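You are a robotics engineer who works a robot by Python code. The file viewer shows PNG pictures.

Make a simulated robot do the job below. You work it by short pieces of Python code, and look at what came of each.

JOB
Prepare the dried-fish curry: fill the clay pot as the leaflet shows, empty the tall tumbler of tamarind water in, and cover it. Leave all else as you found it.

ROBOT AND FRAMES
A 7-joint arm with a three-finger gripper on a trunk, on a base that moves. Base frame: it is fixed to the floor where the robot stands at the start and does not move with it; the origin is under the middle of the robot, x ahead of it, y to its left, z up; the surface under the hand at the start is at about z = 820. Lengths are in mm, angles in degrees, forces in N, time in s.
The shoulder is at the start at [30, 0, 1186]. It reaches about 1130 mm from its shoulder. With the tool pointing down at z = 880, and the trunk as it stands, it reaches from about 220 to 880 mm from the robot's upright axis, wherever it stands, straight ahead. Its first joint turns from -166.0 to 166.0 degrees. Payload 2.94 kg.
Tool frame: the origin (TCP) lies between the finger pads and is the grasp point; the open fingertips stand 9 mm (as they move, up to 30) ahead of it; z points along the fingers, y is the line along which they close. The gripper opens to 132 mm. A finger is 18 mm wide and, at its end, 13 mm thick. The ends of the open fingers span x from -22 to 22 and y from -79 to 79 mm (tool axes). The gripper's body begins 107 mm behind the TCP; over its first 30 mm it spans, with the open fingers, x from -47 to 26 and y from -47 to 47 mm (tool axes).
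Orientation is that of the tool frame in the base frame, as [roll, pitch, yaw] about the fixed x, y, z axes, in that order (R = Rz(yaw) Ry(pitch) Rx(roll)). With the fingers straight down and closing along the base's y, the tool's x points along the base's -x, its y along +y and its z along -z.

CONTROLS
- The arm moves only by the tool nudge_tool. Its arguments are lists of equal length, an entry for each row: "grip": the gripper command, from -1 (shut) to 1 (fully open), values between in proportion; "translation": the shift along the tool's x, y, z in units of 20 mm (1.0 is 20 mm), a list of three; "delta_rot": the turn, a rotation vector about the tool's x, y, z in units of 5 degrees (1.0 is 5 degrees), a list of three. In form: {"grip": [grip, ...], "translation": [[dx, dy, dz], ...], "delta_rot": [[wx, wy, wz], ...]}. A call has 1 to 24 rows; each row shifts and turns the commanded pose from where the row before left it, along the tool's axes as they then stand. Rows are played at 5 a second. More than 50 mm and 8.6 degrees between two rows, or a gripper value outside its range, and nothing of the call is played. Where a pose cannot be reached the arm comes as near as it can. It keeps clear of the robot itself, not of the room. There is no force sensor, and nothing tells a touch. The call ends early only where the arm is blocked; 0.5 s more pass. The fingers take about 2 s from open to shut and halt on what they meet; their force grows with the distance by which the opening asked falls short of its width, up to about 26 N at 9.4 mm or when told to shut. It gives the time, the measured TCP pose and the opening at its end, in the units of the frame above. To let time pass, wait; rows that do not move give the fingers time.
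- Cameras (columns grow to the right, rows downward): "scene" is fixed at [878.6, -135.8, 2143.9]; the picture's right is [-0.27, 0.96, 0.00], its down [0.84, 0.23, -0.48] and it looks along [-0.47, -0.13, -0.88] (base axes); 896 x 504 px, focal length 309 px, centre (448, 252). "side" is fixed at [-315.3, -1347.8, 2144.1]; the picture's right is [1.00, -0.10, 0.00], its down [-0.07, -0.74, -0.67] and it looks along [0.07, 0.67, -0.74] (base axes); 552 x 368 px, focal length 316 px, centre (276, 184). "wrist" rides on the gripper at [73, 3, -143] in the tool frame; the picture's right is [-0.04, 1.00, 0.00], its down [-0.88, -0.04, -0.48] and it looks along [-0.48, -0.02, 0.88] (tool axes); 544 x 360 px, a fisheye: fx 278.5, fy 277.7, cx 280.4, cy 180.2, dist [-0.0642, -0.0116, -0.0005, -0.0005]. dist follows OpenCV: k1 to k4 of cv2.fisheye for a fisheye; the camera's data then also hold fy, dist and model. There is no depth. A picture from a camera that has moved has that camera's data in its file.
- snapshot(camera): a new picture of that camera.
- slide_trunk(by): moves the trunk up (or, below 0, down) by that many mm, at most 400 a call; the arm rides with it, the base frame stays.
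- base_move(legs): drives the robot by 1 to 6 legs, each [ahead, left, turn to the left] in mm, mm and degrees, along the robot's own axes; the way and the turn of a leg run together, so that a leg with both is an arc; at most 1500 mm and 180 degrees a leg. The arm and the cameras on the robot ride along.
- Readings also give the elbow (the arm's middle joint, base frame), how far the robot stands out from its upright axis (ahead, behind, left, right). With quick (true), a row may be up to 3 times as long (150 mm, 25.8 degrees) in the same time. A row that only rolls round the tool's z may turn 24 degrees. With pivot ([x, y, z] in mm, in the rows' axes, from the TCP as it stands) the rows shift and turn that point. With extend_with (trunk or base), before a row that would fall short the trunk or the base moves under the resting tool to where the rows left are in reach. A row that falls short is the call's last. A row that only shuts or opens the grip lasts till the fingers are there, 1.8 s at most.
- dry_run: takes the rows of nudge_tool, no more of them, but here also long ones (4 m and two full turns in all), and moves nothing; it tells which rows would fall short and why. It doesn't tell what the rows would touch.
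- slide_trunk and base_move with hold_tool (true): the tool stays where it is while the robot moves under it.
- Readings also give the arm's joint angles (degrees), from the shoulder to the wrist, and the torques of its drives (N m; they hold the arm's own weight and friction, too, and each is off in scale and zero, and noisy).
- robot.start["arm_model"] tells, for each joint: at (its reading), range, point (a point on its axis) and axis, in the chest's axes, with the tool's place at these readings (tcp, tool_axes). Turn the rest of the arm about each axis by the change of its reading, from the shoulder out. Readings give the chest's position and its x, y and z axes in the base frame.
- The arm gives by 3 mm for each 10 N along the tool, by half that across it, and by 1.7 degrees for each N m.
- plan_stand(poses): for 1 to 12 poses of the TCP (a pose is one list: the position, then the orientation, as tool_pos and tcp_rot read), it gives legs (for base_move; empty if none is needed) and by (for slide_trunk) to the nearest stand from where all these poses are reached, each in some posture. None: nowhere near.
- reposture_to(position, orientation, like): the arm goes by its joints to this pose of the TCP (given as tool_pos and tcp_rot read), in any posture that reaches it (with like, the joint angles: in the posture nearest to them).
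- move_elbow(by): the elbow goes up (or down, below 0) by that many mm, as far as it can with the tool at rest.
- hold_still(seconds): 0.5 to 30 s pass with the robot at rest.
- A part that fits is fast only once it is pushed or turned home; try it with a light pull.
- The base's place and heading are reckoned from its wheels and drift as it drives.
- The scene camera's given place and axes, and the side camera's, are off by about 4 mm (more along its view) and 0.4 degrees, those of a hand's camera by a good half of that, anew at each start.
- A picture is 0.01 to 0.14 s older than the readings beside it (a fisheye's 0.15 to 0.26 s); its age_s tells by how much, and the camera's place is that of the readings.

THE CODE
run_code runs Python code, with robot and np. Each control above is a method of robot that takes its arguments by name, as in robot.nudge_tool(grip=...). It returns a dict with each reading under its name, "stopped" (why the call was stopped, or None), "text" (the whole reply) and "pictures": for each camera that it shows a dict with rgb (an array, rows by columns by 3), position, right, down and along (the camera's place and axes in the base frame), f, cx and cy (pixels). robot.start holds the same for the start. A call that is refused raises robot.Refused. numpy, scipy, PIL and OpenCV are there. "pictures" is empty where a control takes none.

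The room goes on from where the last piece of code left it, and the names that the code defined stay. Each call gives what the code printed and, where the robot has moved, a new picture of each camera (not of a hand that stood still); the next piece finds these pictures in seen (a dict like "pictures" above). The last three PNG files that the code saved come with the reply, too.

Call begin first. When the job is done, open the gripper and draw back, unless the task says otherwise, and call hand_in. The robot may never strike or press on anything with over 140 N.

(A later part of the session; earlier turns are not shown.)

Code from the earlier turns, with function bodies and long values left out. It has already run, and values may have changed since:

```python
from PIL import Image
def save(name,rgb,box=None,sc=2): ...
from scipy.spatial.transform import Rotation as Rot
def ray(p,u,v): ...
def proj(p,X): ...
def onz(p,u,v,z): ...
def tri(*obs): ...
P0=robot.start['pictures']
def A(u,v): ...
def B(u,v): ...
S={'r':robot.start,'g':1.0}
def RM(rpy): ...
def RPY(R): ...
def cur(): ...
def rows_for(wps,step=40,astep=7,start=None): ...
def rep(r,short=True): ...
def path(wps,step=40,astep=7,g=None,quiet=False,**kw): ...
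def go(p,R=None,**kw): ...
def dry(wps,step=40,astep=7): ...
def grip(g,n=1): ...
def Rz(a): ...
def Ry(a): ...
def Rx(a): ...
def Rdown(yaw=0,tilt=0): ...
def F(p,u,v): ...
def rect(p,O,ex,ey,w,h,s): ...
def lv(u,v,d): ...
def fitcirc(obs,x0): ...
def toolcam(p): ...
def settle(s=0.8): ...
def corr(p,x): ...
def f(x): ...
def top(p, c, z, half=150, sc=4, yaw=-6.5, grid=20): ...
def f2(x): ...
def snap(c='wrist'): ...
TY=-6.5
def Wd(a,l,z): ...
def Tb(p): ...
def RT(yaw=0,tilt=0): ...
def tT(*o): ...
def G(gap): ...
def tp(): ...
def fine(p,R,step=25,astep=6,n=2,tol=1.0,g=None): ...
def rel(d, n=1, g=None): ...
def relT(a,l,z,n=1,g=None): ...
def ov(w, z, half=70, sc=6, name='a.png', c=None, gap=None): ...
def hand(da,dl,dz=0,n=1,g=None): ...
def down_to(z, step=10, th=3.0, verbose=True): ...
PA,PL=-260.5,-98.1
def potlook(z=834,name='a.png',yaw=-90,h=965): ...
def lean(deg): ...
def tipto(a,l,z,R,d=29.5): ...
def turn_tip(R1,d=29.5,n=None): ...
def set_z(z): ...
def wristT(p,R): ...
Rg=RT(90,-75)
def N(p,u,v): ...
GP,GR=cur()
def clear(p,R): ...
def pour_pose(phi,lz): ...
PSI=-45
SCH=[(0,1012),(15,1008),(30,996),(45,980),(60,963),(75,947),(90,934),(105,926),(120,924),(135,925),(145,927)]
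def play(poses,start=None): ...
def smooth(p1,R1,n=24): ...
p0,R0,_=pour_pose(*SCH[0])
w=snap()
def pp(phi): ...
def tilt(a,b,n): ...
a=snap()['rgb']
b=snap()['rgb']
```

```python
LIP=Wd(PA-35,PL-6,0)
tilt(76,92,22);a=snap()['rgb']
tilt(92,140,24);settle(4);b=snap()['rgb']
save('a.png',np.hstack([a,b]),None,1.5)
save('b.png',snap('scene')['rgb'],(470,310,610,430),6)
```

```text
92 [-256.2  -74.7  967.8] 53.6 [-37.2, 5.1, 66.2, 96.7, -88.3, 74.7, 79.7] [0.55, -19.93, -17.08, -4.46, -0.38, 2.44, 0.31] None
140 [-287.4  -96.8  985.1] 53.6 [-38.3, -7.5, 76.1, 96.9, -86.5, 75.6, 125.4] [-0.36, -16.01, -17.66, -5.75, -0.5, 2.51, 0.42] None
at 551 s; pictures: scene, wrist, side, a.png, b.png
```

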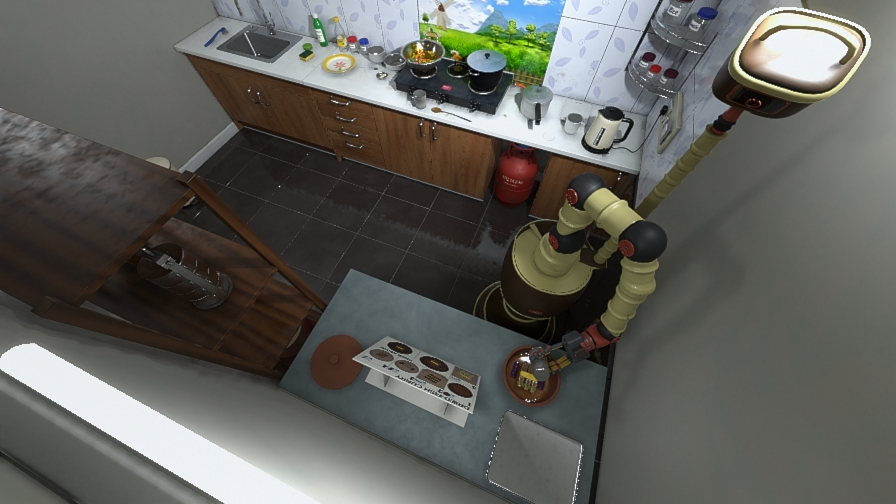

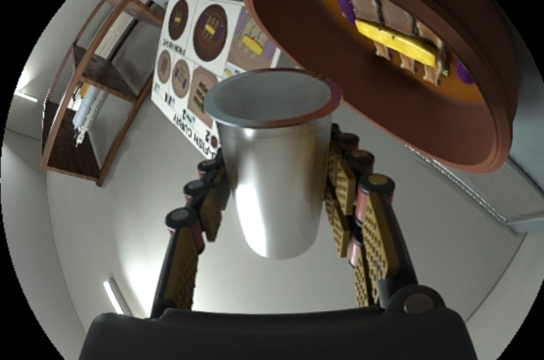

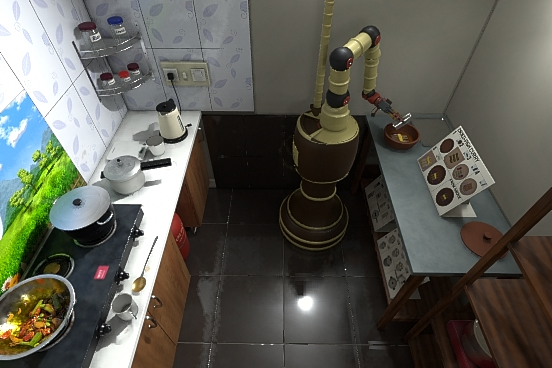

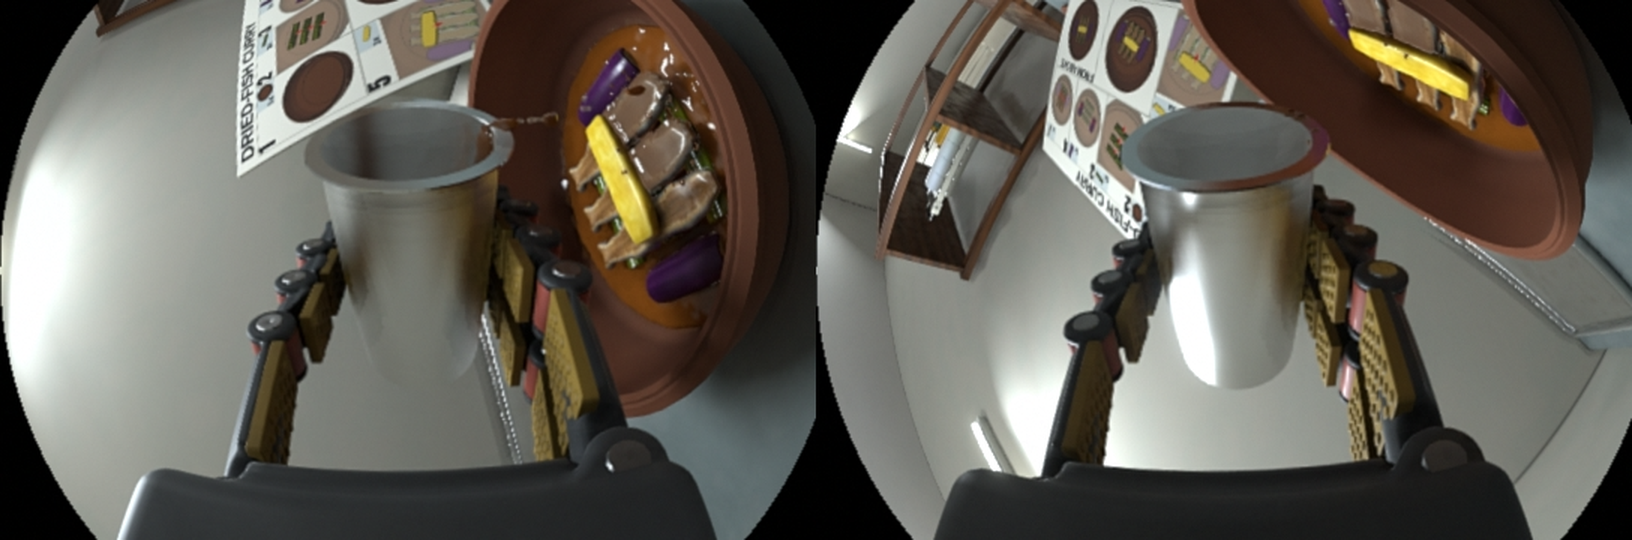

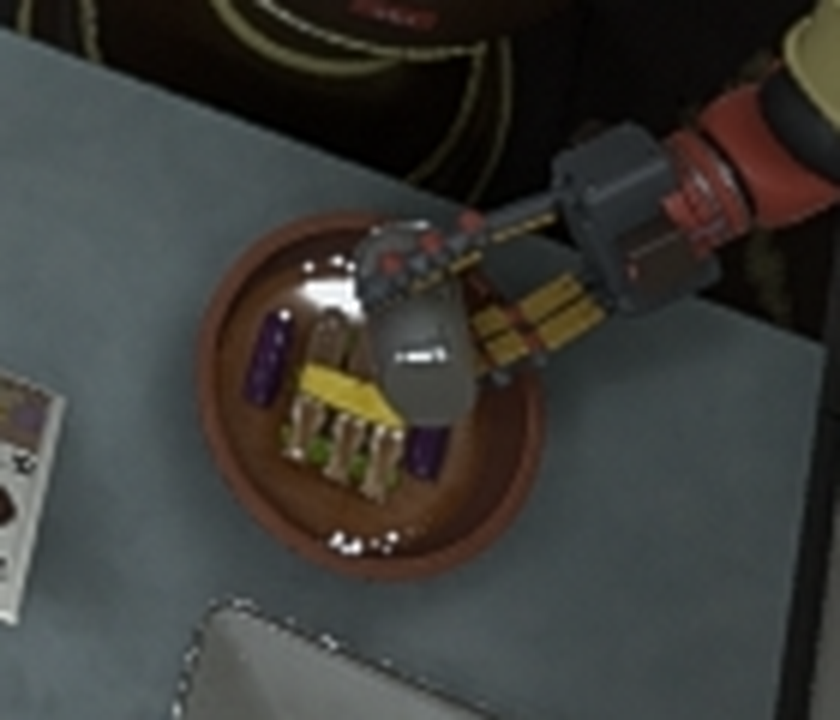

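```python
settle(4)
tilt(140,70,20);tilt(70,0,20)
dry([(Wd(-90,-135,975),Rz(25)@Rg),(Wd(60,-185,965),Rg),(Wd(68,-384.6,900),Rg),(GP,GR)])
smooth(Wd(-90,-135,975),Rz(25)@Rg,18)
smooth(Wd(60,-185,965),Rg,18)
settle();w=snap();save('a.png',w['rgb'],None,2);print(S['r']['text'])
save('b.png',snap('scene')['rgb'],(470,310,610,430),6)
```

```text
70 [-250.7  -64.9  966.8] 53.6 [-37.8, 9.0, 62.0, 97.5, -88.0, 75.2, 58.7] [0.27, -21.31, -16.58, -4.44, -0.35, 2.5, 0.35] None
0 [-278.4  -74.5  966.3] 53.6 [-39.7, 15.7, 51.2, 108.1, -87.3, 75.2, -4.6] [0.6, -20.99, -15.33, -2.55, -0.03, 2.68, 0.28] None
every row is in reach
[ -90.5 -134.3  972.8] 53.6 [-19.8, 33.2, 38.0, 82.9, -82.4, 76.8, -26.7] None
[  59.5 -185.1  966.8] 53.6 [-9.9, 68.6, 15.0, 41.6, -68.2, 93.8, -51.4] None
t: 573.2
tool_pos: [937.9, -0.1, 966.9]
tcp_rot: [-179.4, -74.7, -97.1]
finger_gap: 53.6
joint angles: [-9.9, 68.5, 15.0, 41.6, -68.2, 93.8, -51.4]
joint torques: [0.23, -41.99, -23.86, -11.72, -1.78, 1.59, 0.26]
elbow: [600.0, 194.0, 1244.1]
trunk travel left (down, up): [-245.0, 295.0]
robot x, y, heading: [144.6, 118.8, 0.2]
stands out: [880.0, 287.0, 276.0, 270.0]
chest position: [153.2, 121.7, 1180.3]
chest axes: [[1.0, -0.0012, -0.0073], [0.0012, 1.0, -0.0017], [0.0073, 0.0017, 1.0]]
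at 573 s; pictures: scene, wrist, side, a.png, b.png
```

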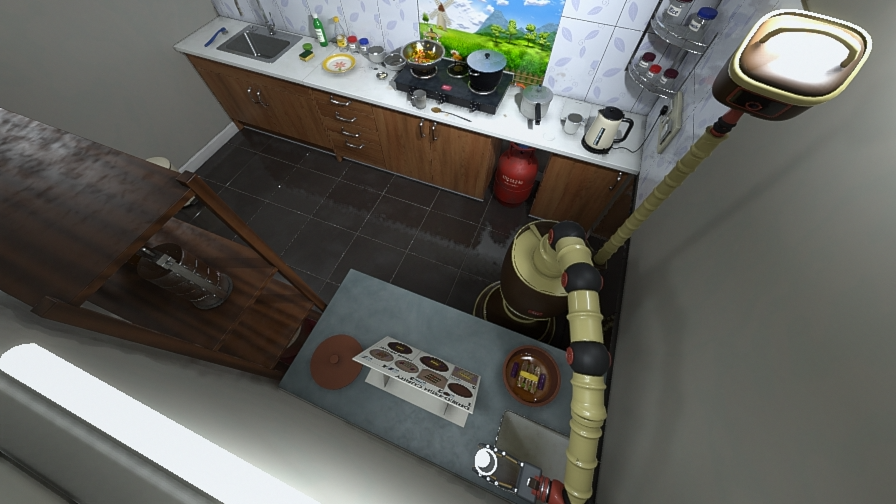

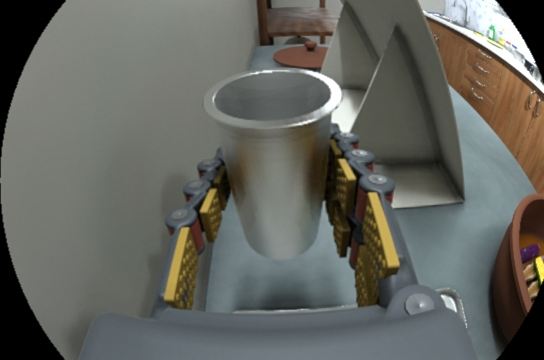

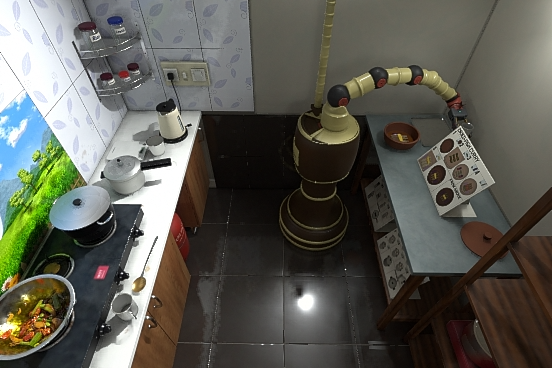

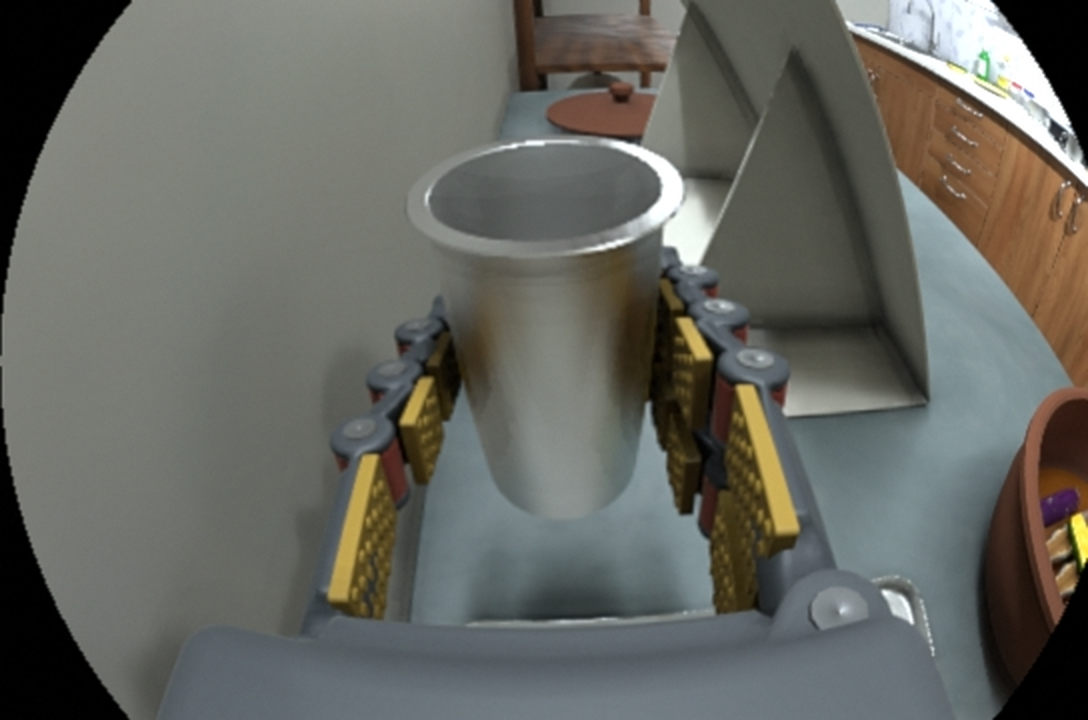

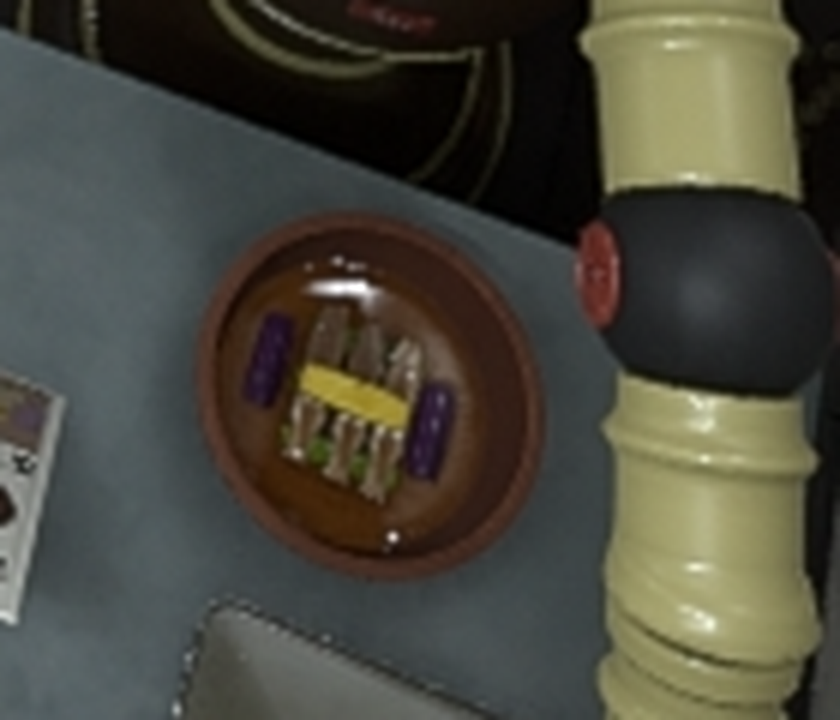

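```python
smooth(GP+[0,0,18],GR,20)
fine(GP+[0,0,12],GR,n=1)
ok=down_to(GP[2]-2.5,th=2.0)
print(S['r']['joint torques'])
grip(G(60));grip(G(85));settle(.5)
w=snap();save('a.png',w['rgb'],None,2)
relT(0,70,3,7)
smooth(Wd(60,-200,950),Rg,12);settle()
w=snap();save('b.png',w['rgb'],None,2)
```

```text
[  67.7 -384.1  896.2] 53.6 [4.5, 71.7, 17.3, 42.3, -77.2, 81.6, -49.2] None
at [  67.4 -384.1  889. ] err [-0.1  0.5 -1.6] rot [178.5, -75.1, -95.2] gap 53.6 q [4.5, 72.6, 17.0, 41.7, -77.2, 81.8, -49.3]
touch [  67.8 -383.5  878.4] cmd 876.1 3.289999999999999
[-0.98, -38.78, -22.13, -10.91, -1.17, 0.79, 0.27]
t 586.1 pos [923.9, -198.8, 877.0] rot [178.6, -75.1, -95.4] gap 60.2 q [4.4, 74.6, 16.6, 40.3, -77.2, 81.8, -49.1] stop None
t 587.1 pos [924.1, -198.5, 876.9] rot [178.2, -75.1, -95.1] gap 84.7 q [4.3, 74.7, 16.5, 40.3, -77.2, 81.9, -49.2] stop None
[  58.6 -200.1  952.5] 85.3 [-8.8, 69.7, 14.5, 42.1, -68.7, 92.9, -50.6] None
at 594 s; pictures: scene, wrist, side, a.png, b.png
```

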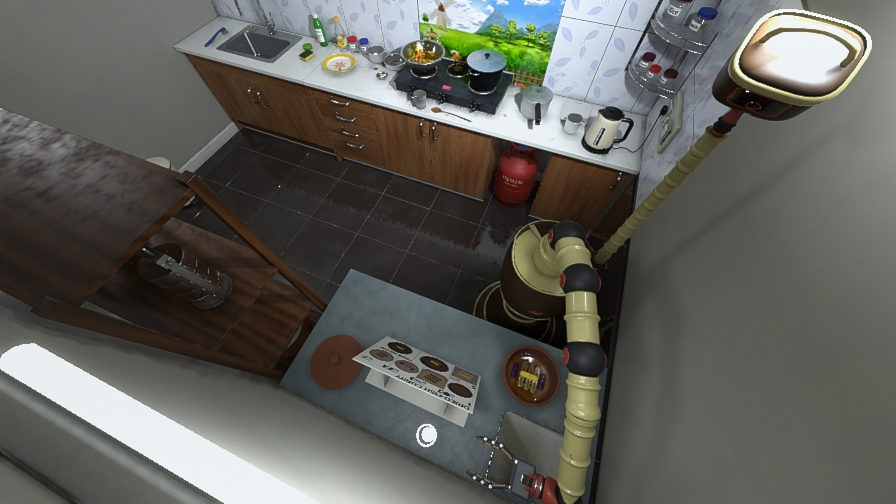

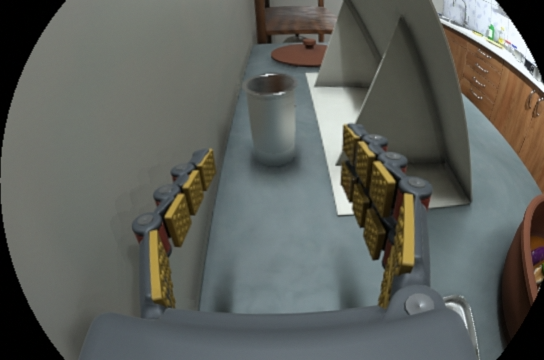

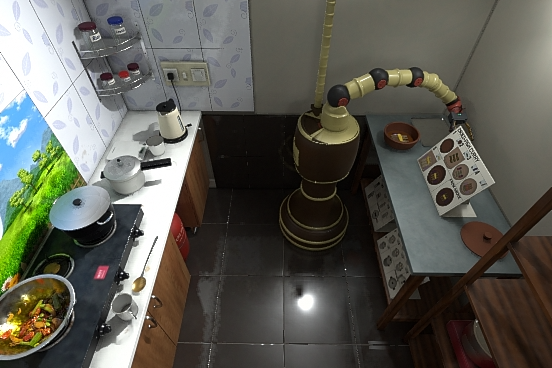

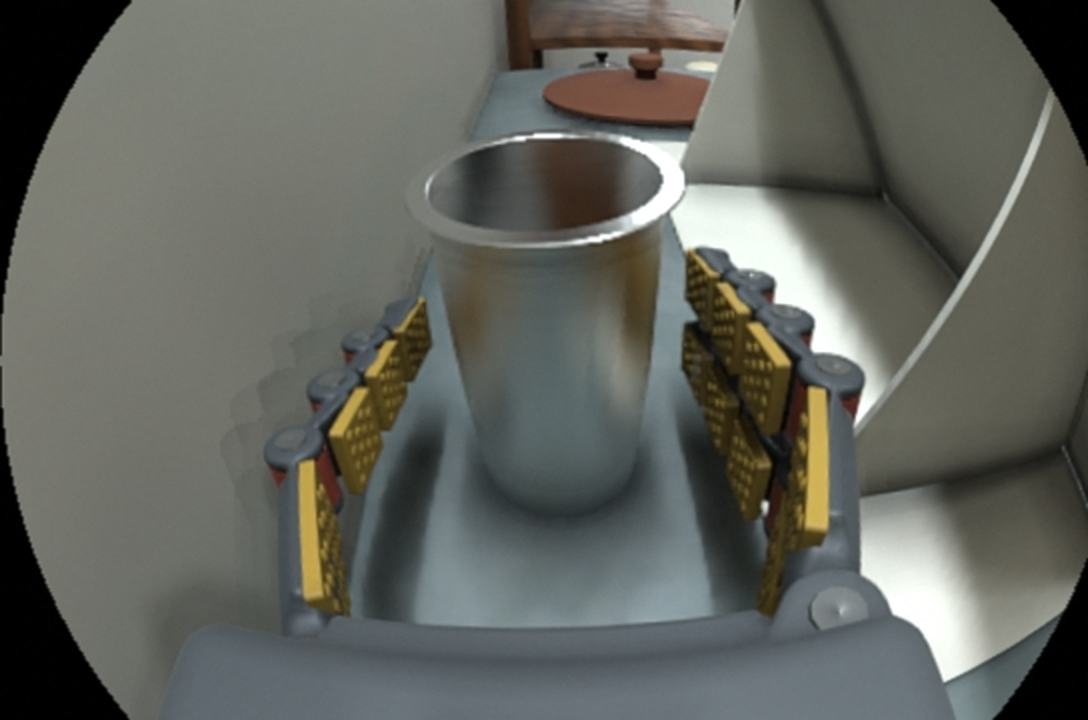

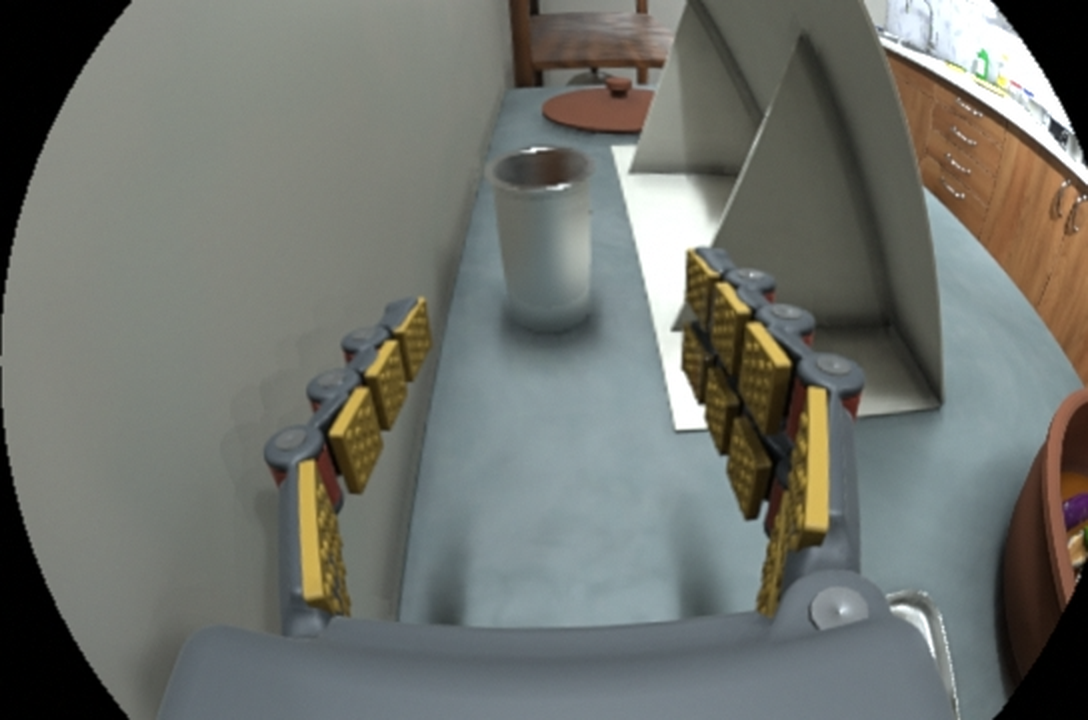

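```python
path([(Wd(30,-155,985),RT(90,-40)),(Wd(-80,-120,1000),RT(80,0)),(Wd(PA+30,PL,1010),RT(0))],step=30,astep=6,g=1.0)
settle(1);w=snap();PW=w
Image.fromarray(top(w,Wd(PA,PL,0),848,100,5,grid=10)).save('a.png')
save('b.png',w['rgb'][::-1,::-1],None,3)
save('c.png',np.hstack([P0['scene']['rgb'][410:460,400:450],snap('scene')['rgb'][410:460,400:450]]),None,10)
```

```text
t 600.2 pos [660.2, 117.6, 1008.6] rot [179.8, 0.2, 173.8] gap 132.1 q [0.4, 3.2, 31.8, 103.8, 0.3, 40.6, 5.5] stop None
at 601 s; pictures: scene, wrist, side, a.png, b.png, c.png
```

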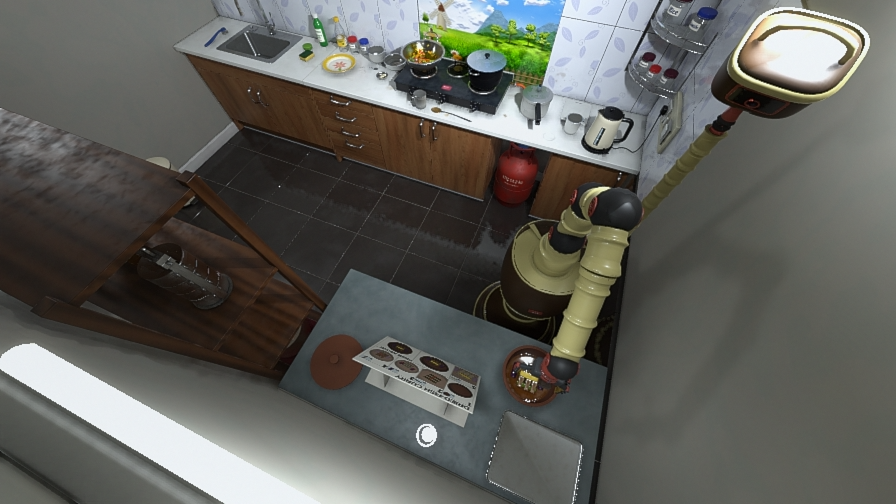

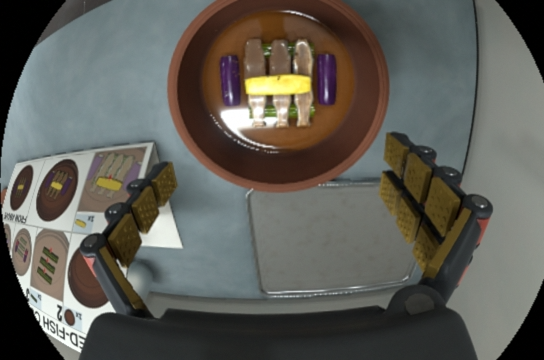

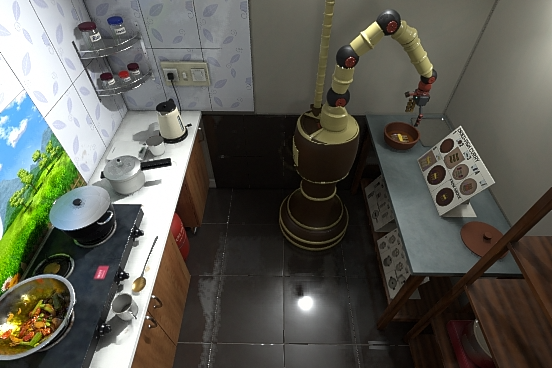

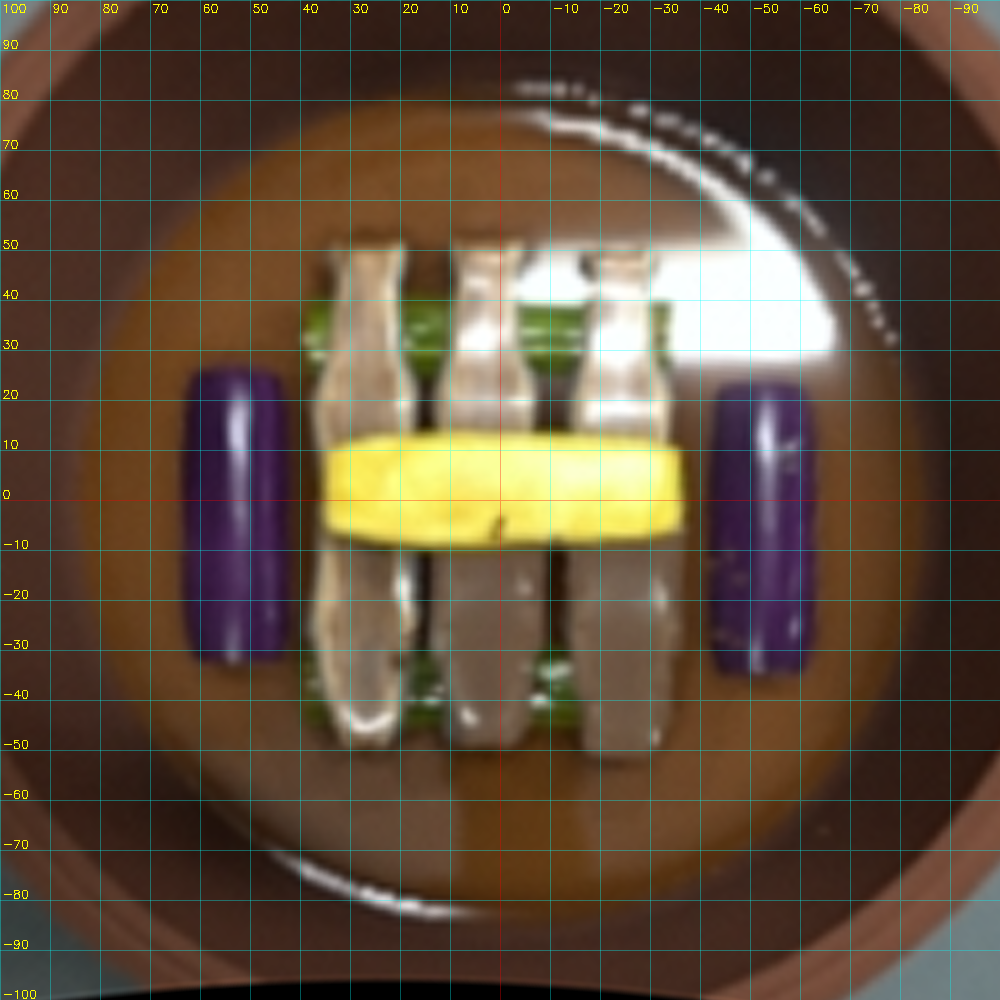

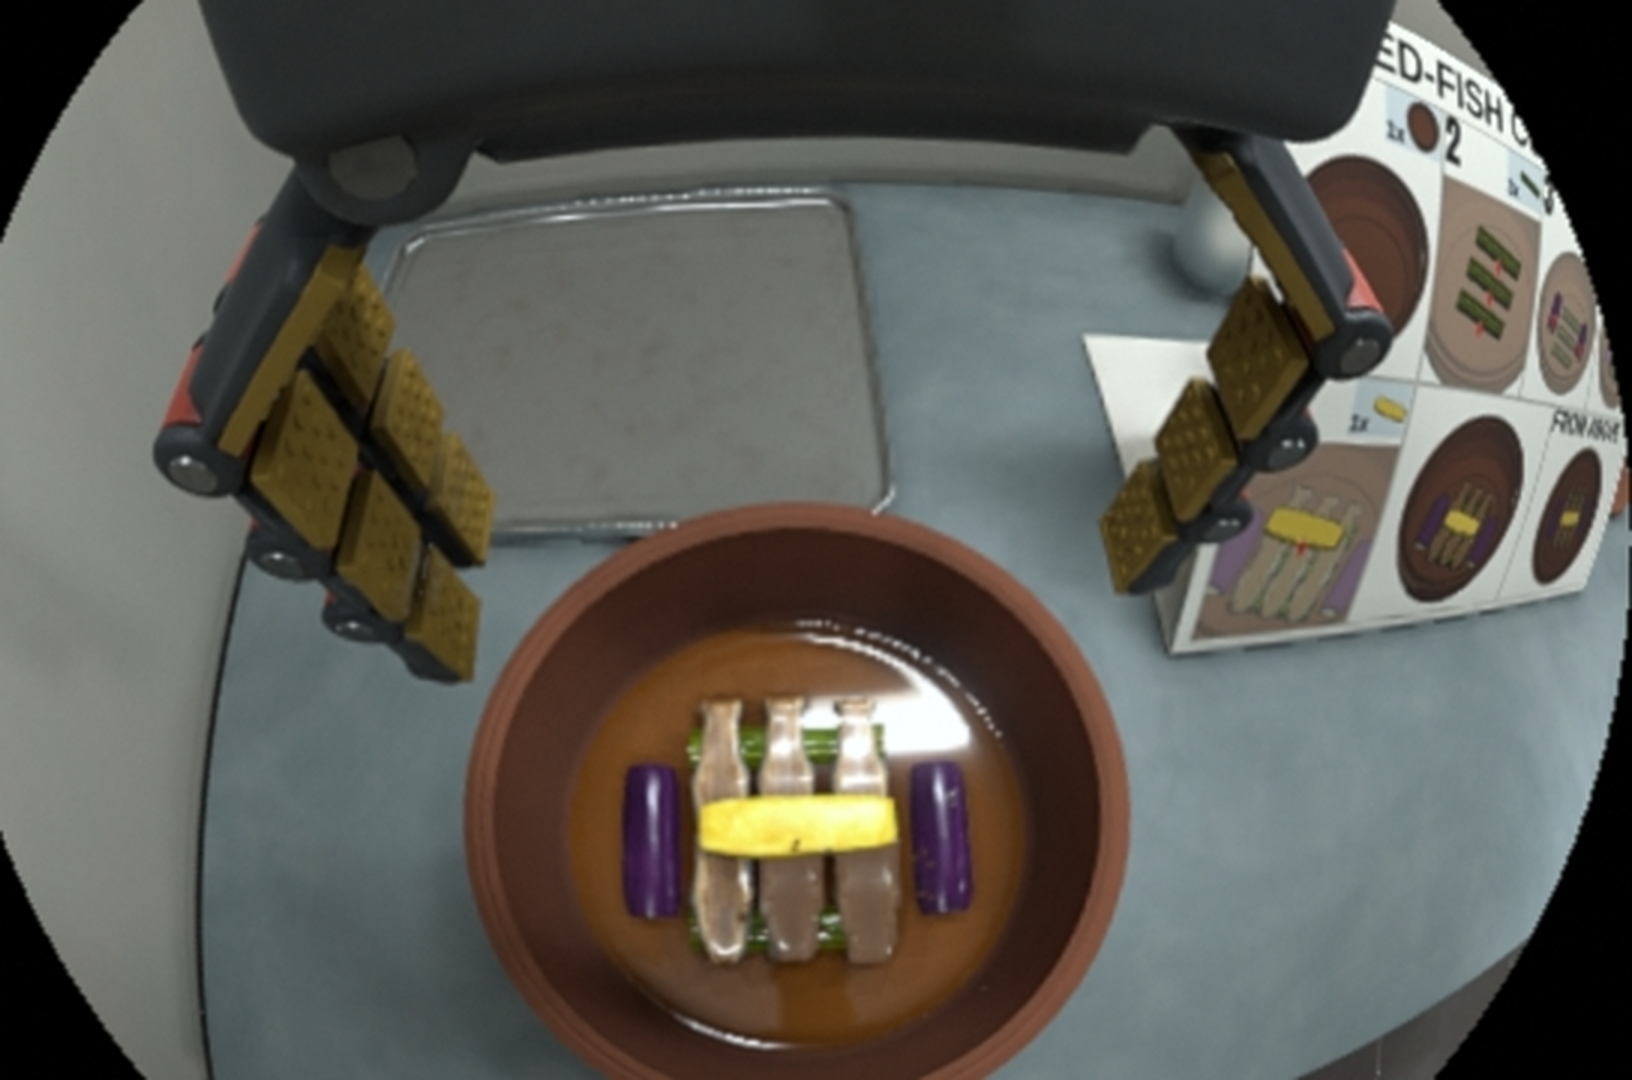

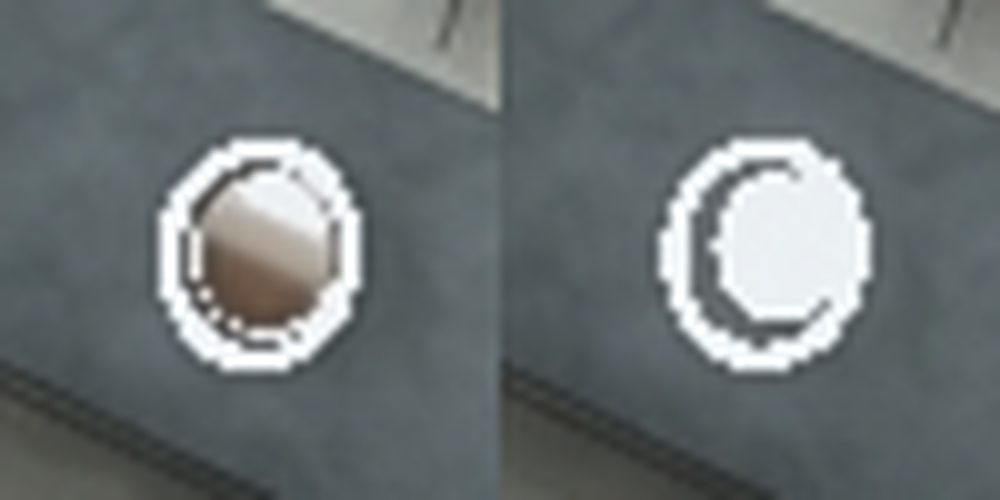

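```python
go(Wd(-320,-120,1050),RT(0),quiet=True)
d=Rz(TY)@[-8,-320,0]
r=robot.base_move(legs=[[float(d[0]),float(d[1]),0]]);S['r']=r;print(r['text'])
fine(Wd(PA,PL,1000),RT(0),step=30,n=1);settle(.5);Q1=snap()
fine(Wd(PA-10,PL-90,1000),RT(0),step=30,n=1);settle(.5);Q2=snap()
Image.fromarray(top(Q1,Wd(PA,PL,0),899,130,4,grid=10)).save('a.png')
Image.fromarray(top(Q2,Wd(PA,PL,0),899,130,4,grid=10)).save('b.png')
```

```text
t: 604.7
tool_pos: [526.5, -203.6, 1049.2]
tcp_rot: [179.9, 0.1, 174.4]
finger_gap: 132.1
joint angles: [2.1, -10.1, 31.3, 116.0, 0.3, 42.5, 3.8]
joint torques: [0.96, -14.96, -16.6, -10.33, 0.14, -0.15, 0.39]
elbow: [212.7, -196.3, 1595.1]
trunk travel left (down, up): [-245.0, 295.0]
robot x, y, heading: [101.7, -193.6, 0.4]
stands out: [479.0, 288.0, 277.0, 270.0]
chest position: [104.8, -192.8, 1180.2]
chest axes: [[1.0, 0.0078, -0.0031], [-0.0078, 1.0, -0.002], [0.003, 0.002, 1.0]]
at [-261.2  -98.4  999.4] err [-0.8 -0.2 -0.6] rot [179.9, 0.4, 173.7] gap 132.1 q [-32.1, 16.8, 28.2, 88.1, -0.1, 46.2, 38.8]
at [-270.4 -189.8  999.6] err [-0.1 -1.7 -0.4] rot [179.9, -0.1, 173.7] gap 132.1 q [-24.9, 9.4, 30.8, 96.8, 0.2, 42.8, 31.4]
at 613 s; pictures: scene, wrist, side, a.png, b.png
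```

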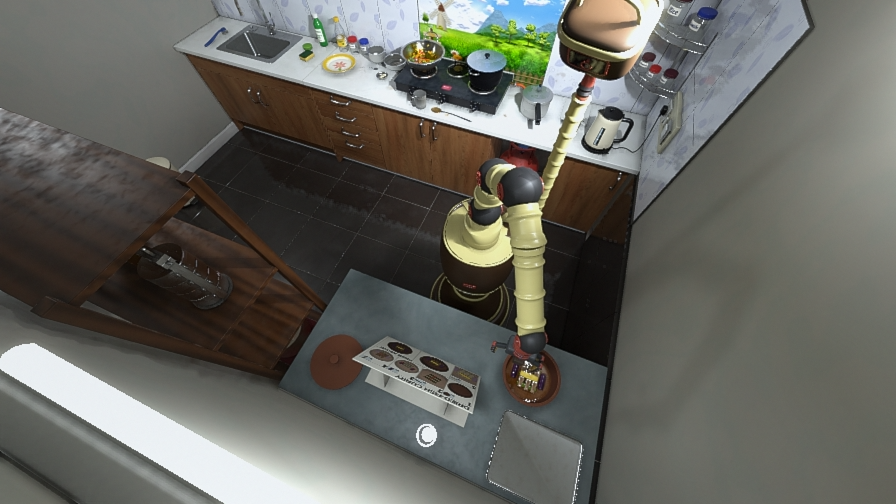

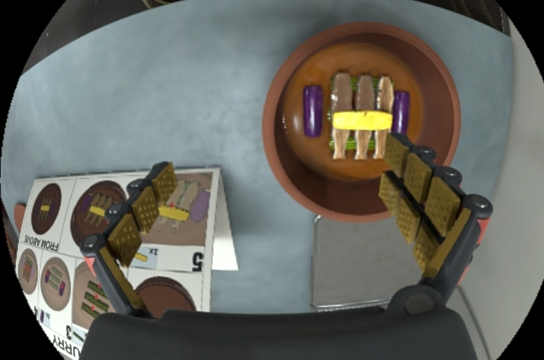

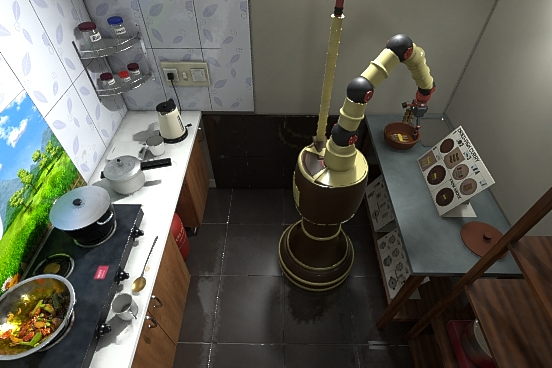

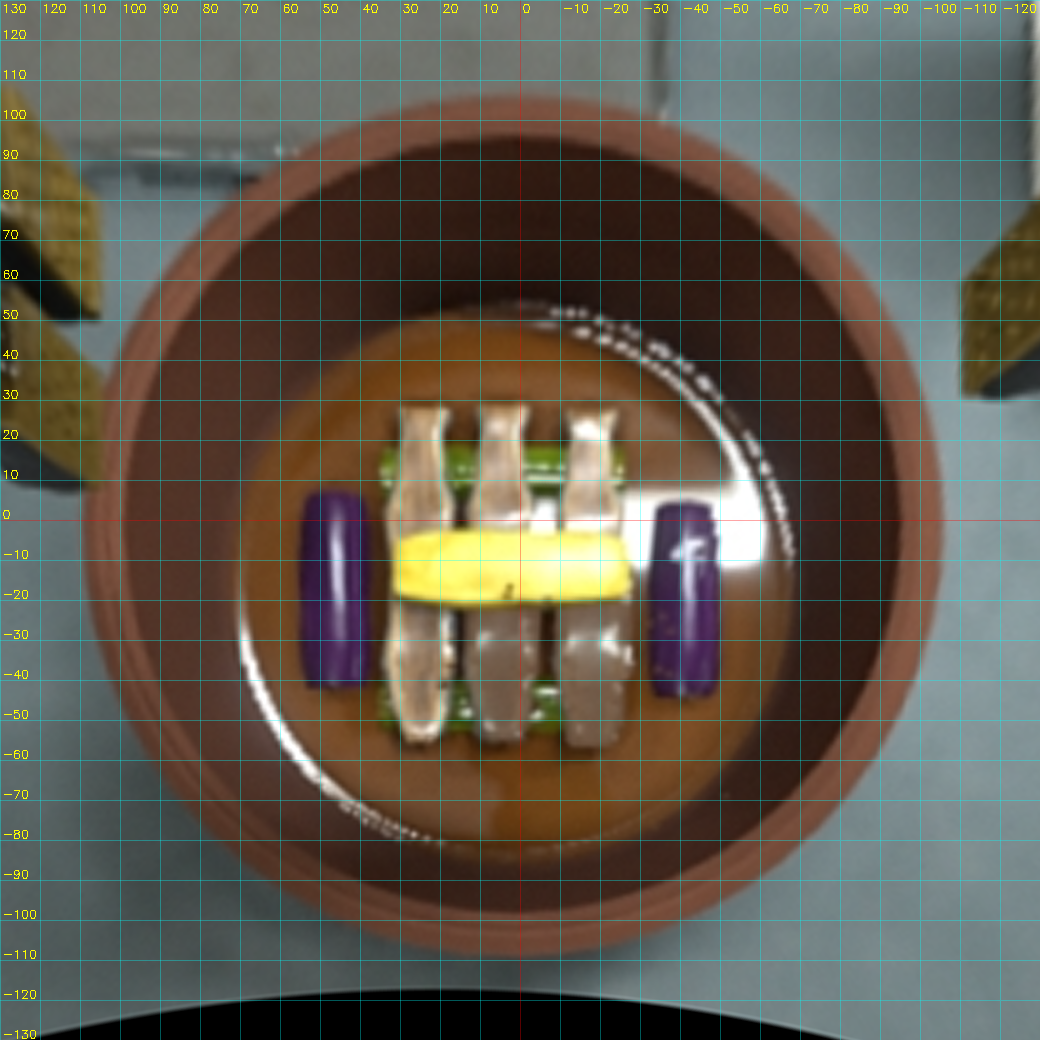

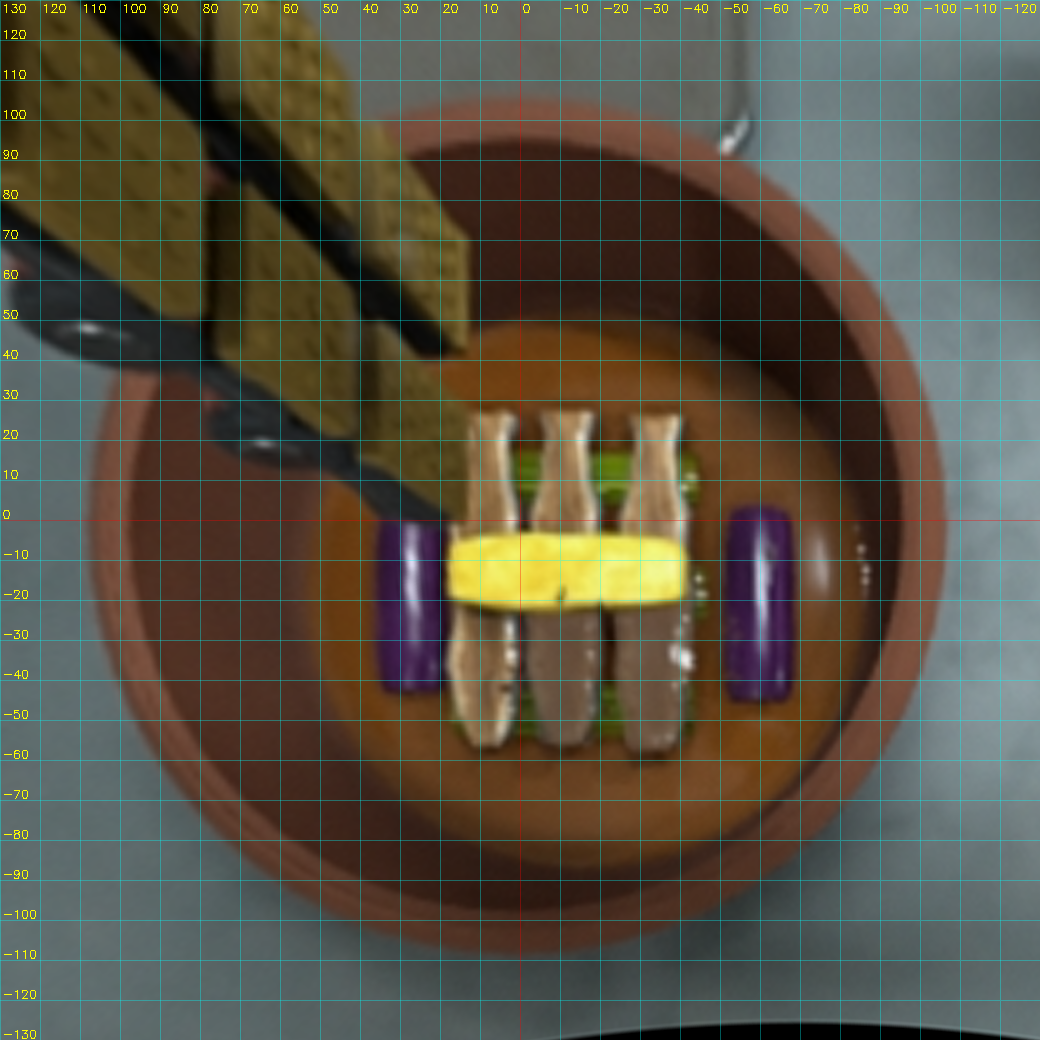

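```python
PA,PL=-261.8,-96.9
wp=[(Wd(-320,-300,1020),RT(0)),(Wd(-320,-820,1020),RT(0)),(Wd(-130,-845,1000),RT(0))]
dry(wp+[(Wd(-15,-842,865),RT(0))])
path(wp,step=35,g=G(90));settle();K1=snap();save('a.png',K1['rgb'][::-1,::-1],None,3)
fine(Wd(-15,-843,975),RT(0),n=1);settle(.5);K2=snap();save('b.png',K2['rgb'][::-1,::-1],None,3)
```

```text
every row is in reach
t 619.5 pos [672.5, -633.9, 1002.6] rot [-180.0, 0.1, 173.4] gap 89.5 q [39.6, 32.1, 21.8, 69.6, 0.1, 56.1, -32.5] stop None
at [ -14.7 -842.5  974.5] err [ 0.3  0.5 -0.5] rot [-180.0, 0.1, 173.4] gap 89.5 q [34.9, 51.2, 13.6, 49.3, 0.1, 65.5, -27.8]
at 623 s; pictures: scene, wrist, side, a.png, b.png
```

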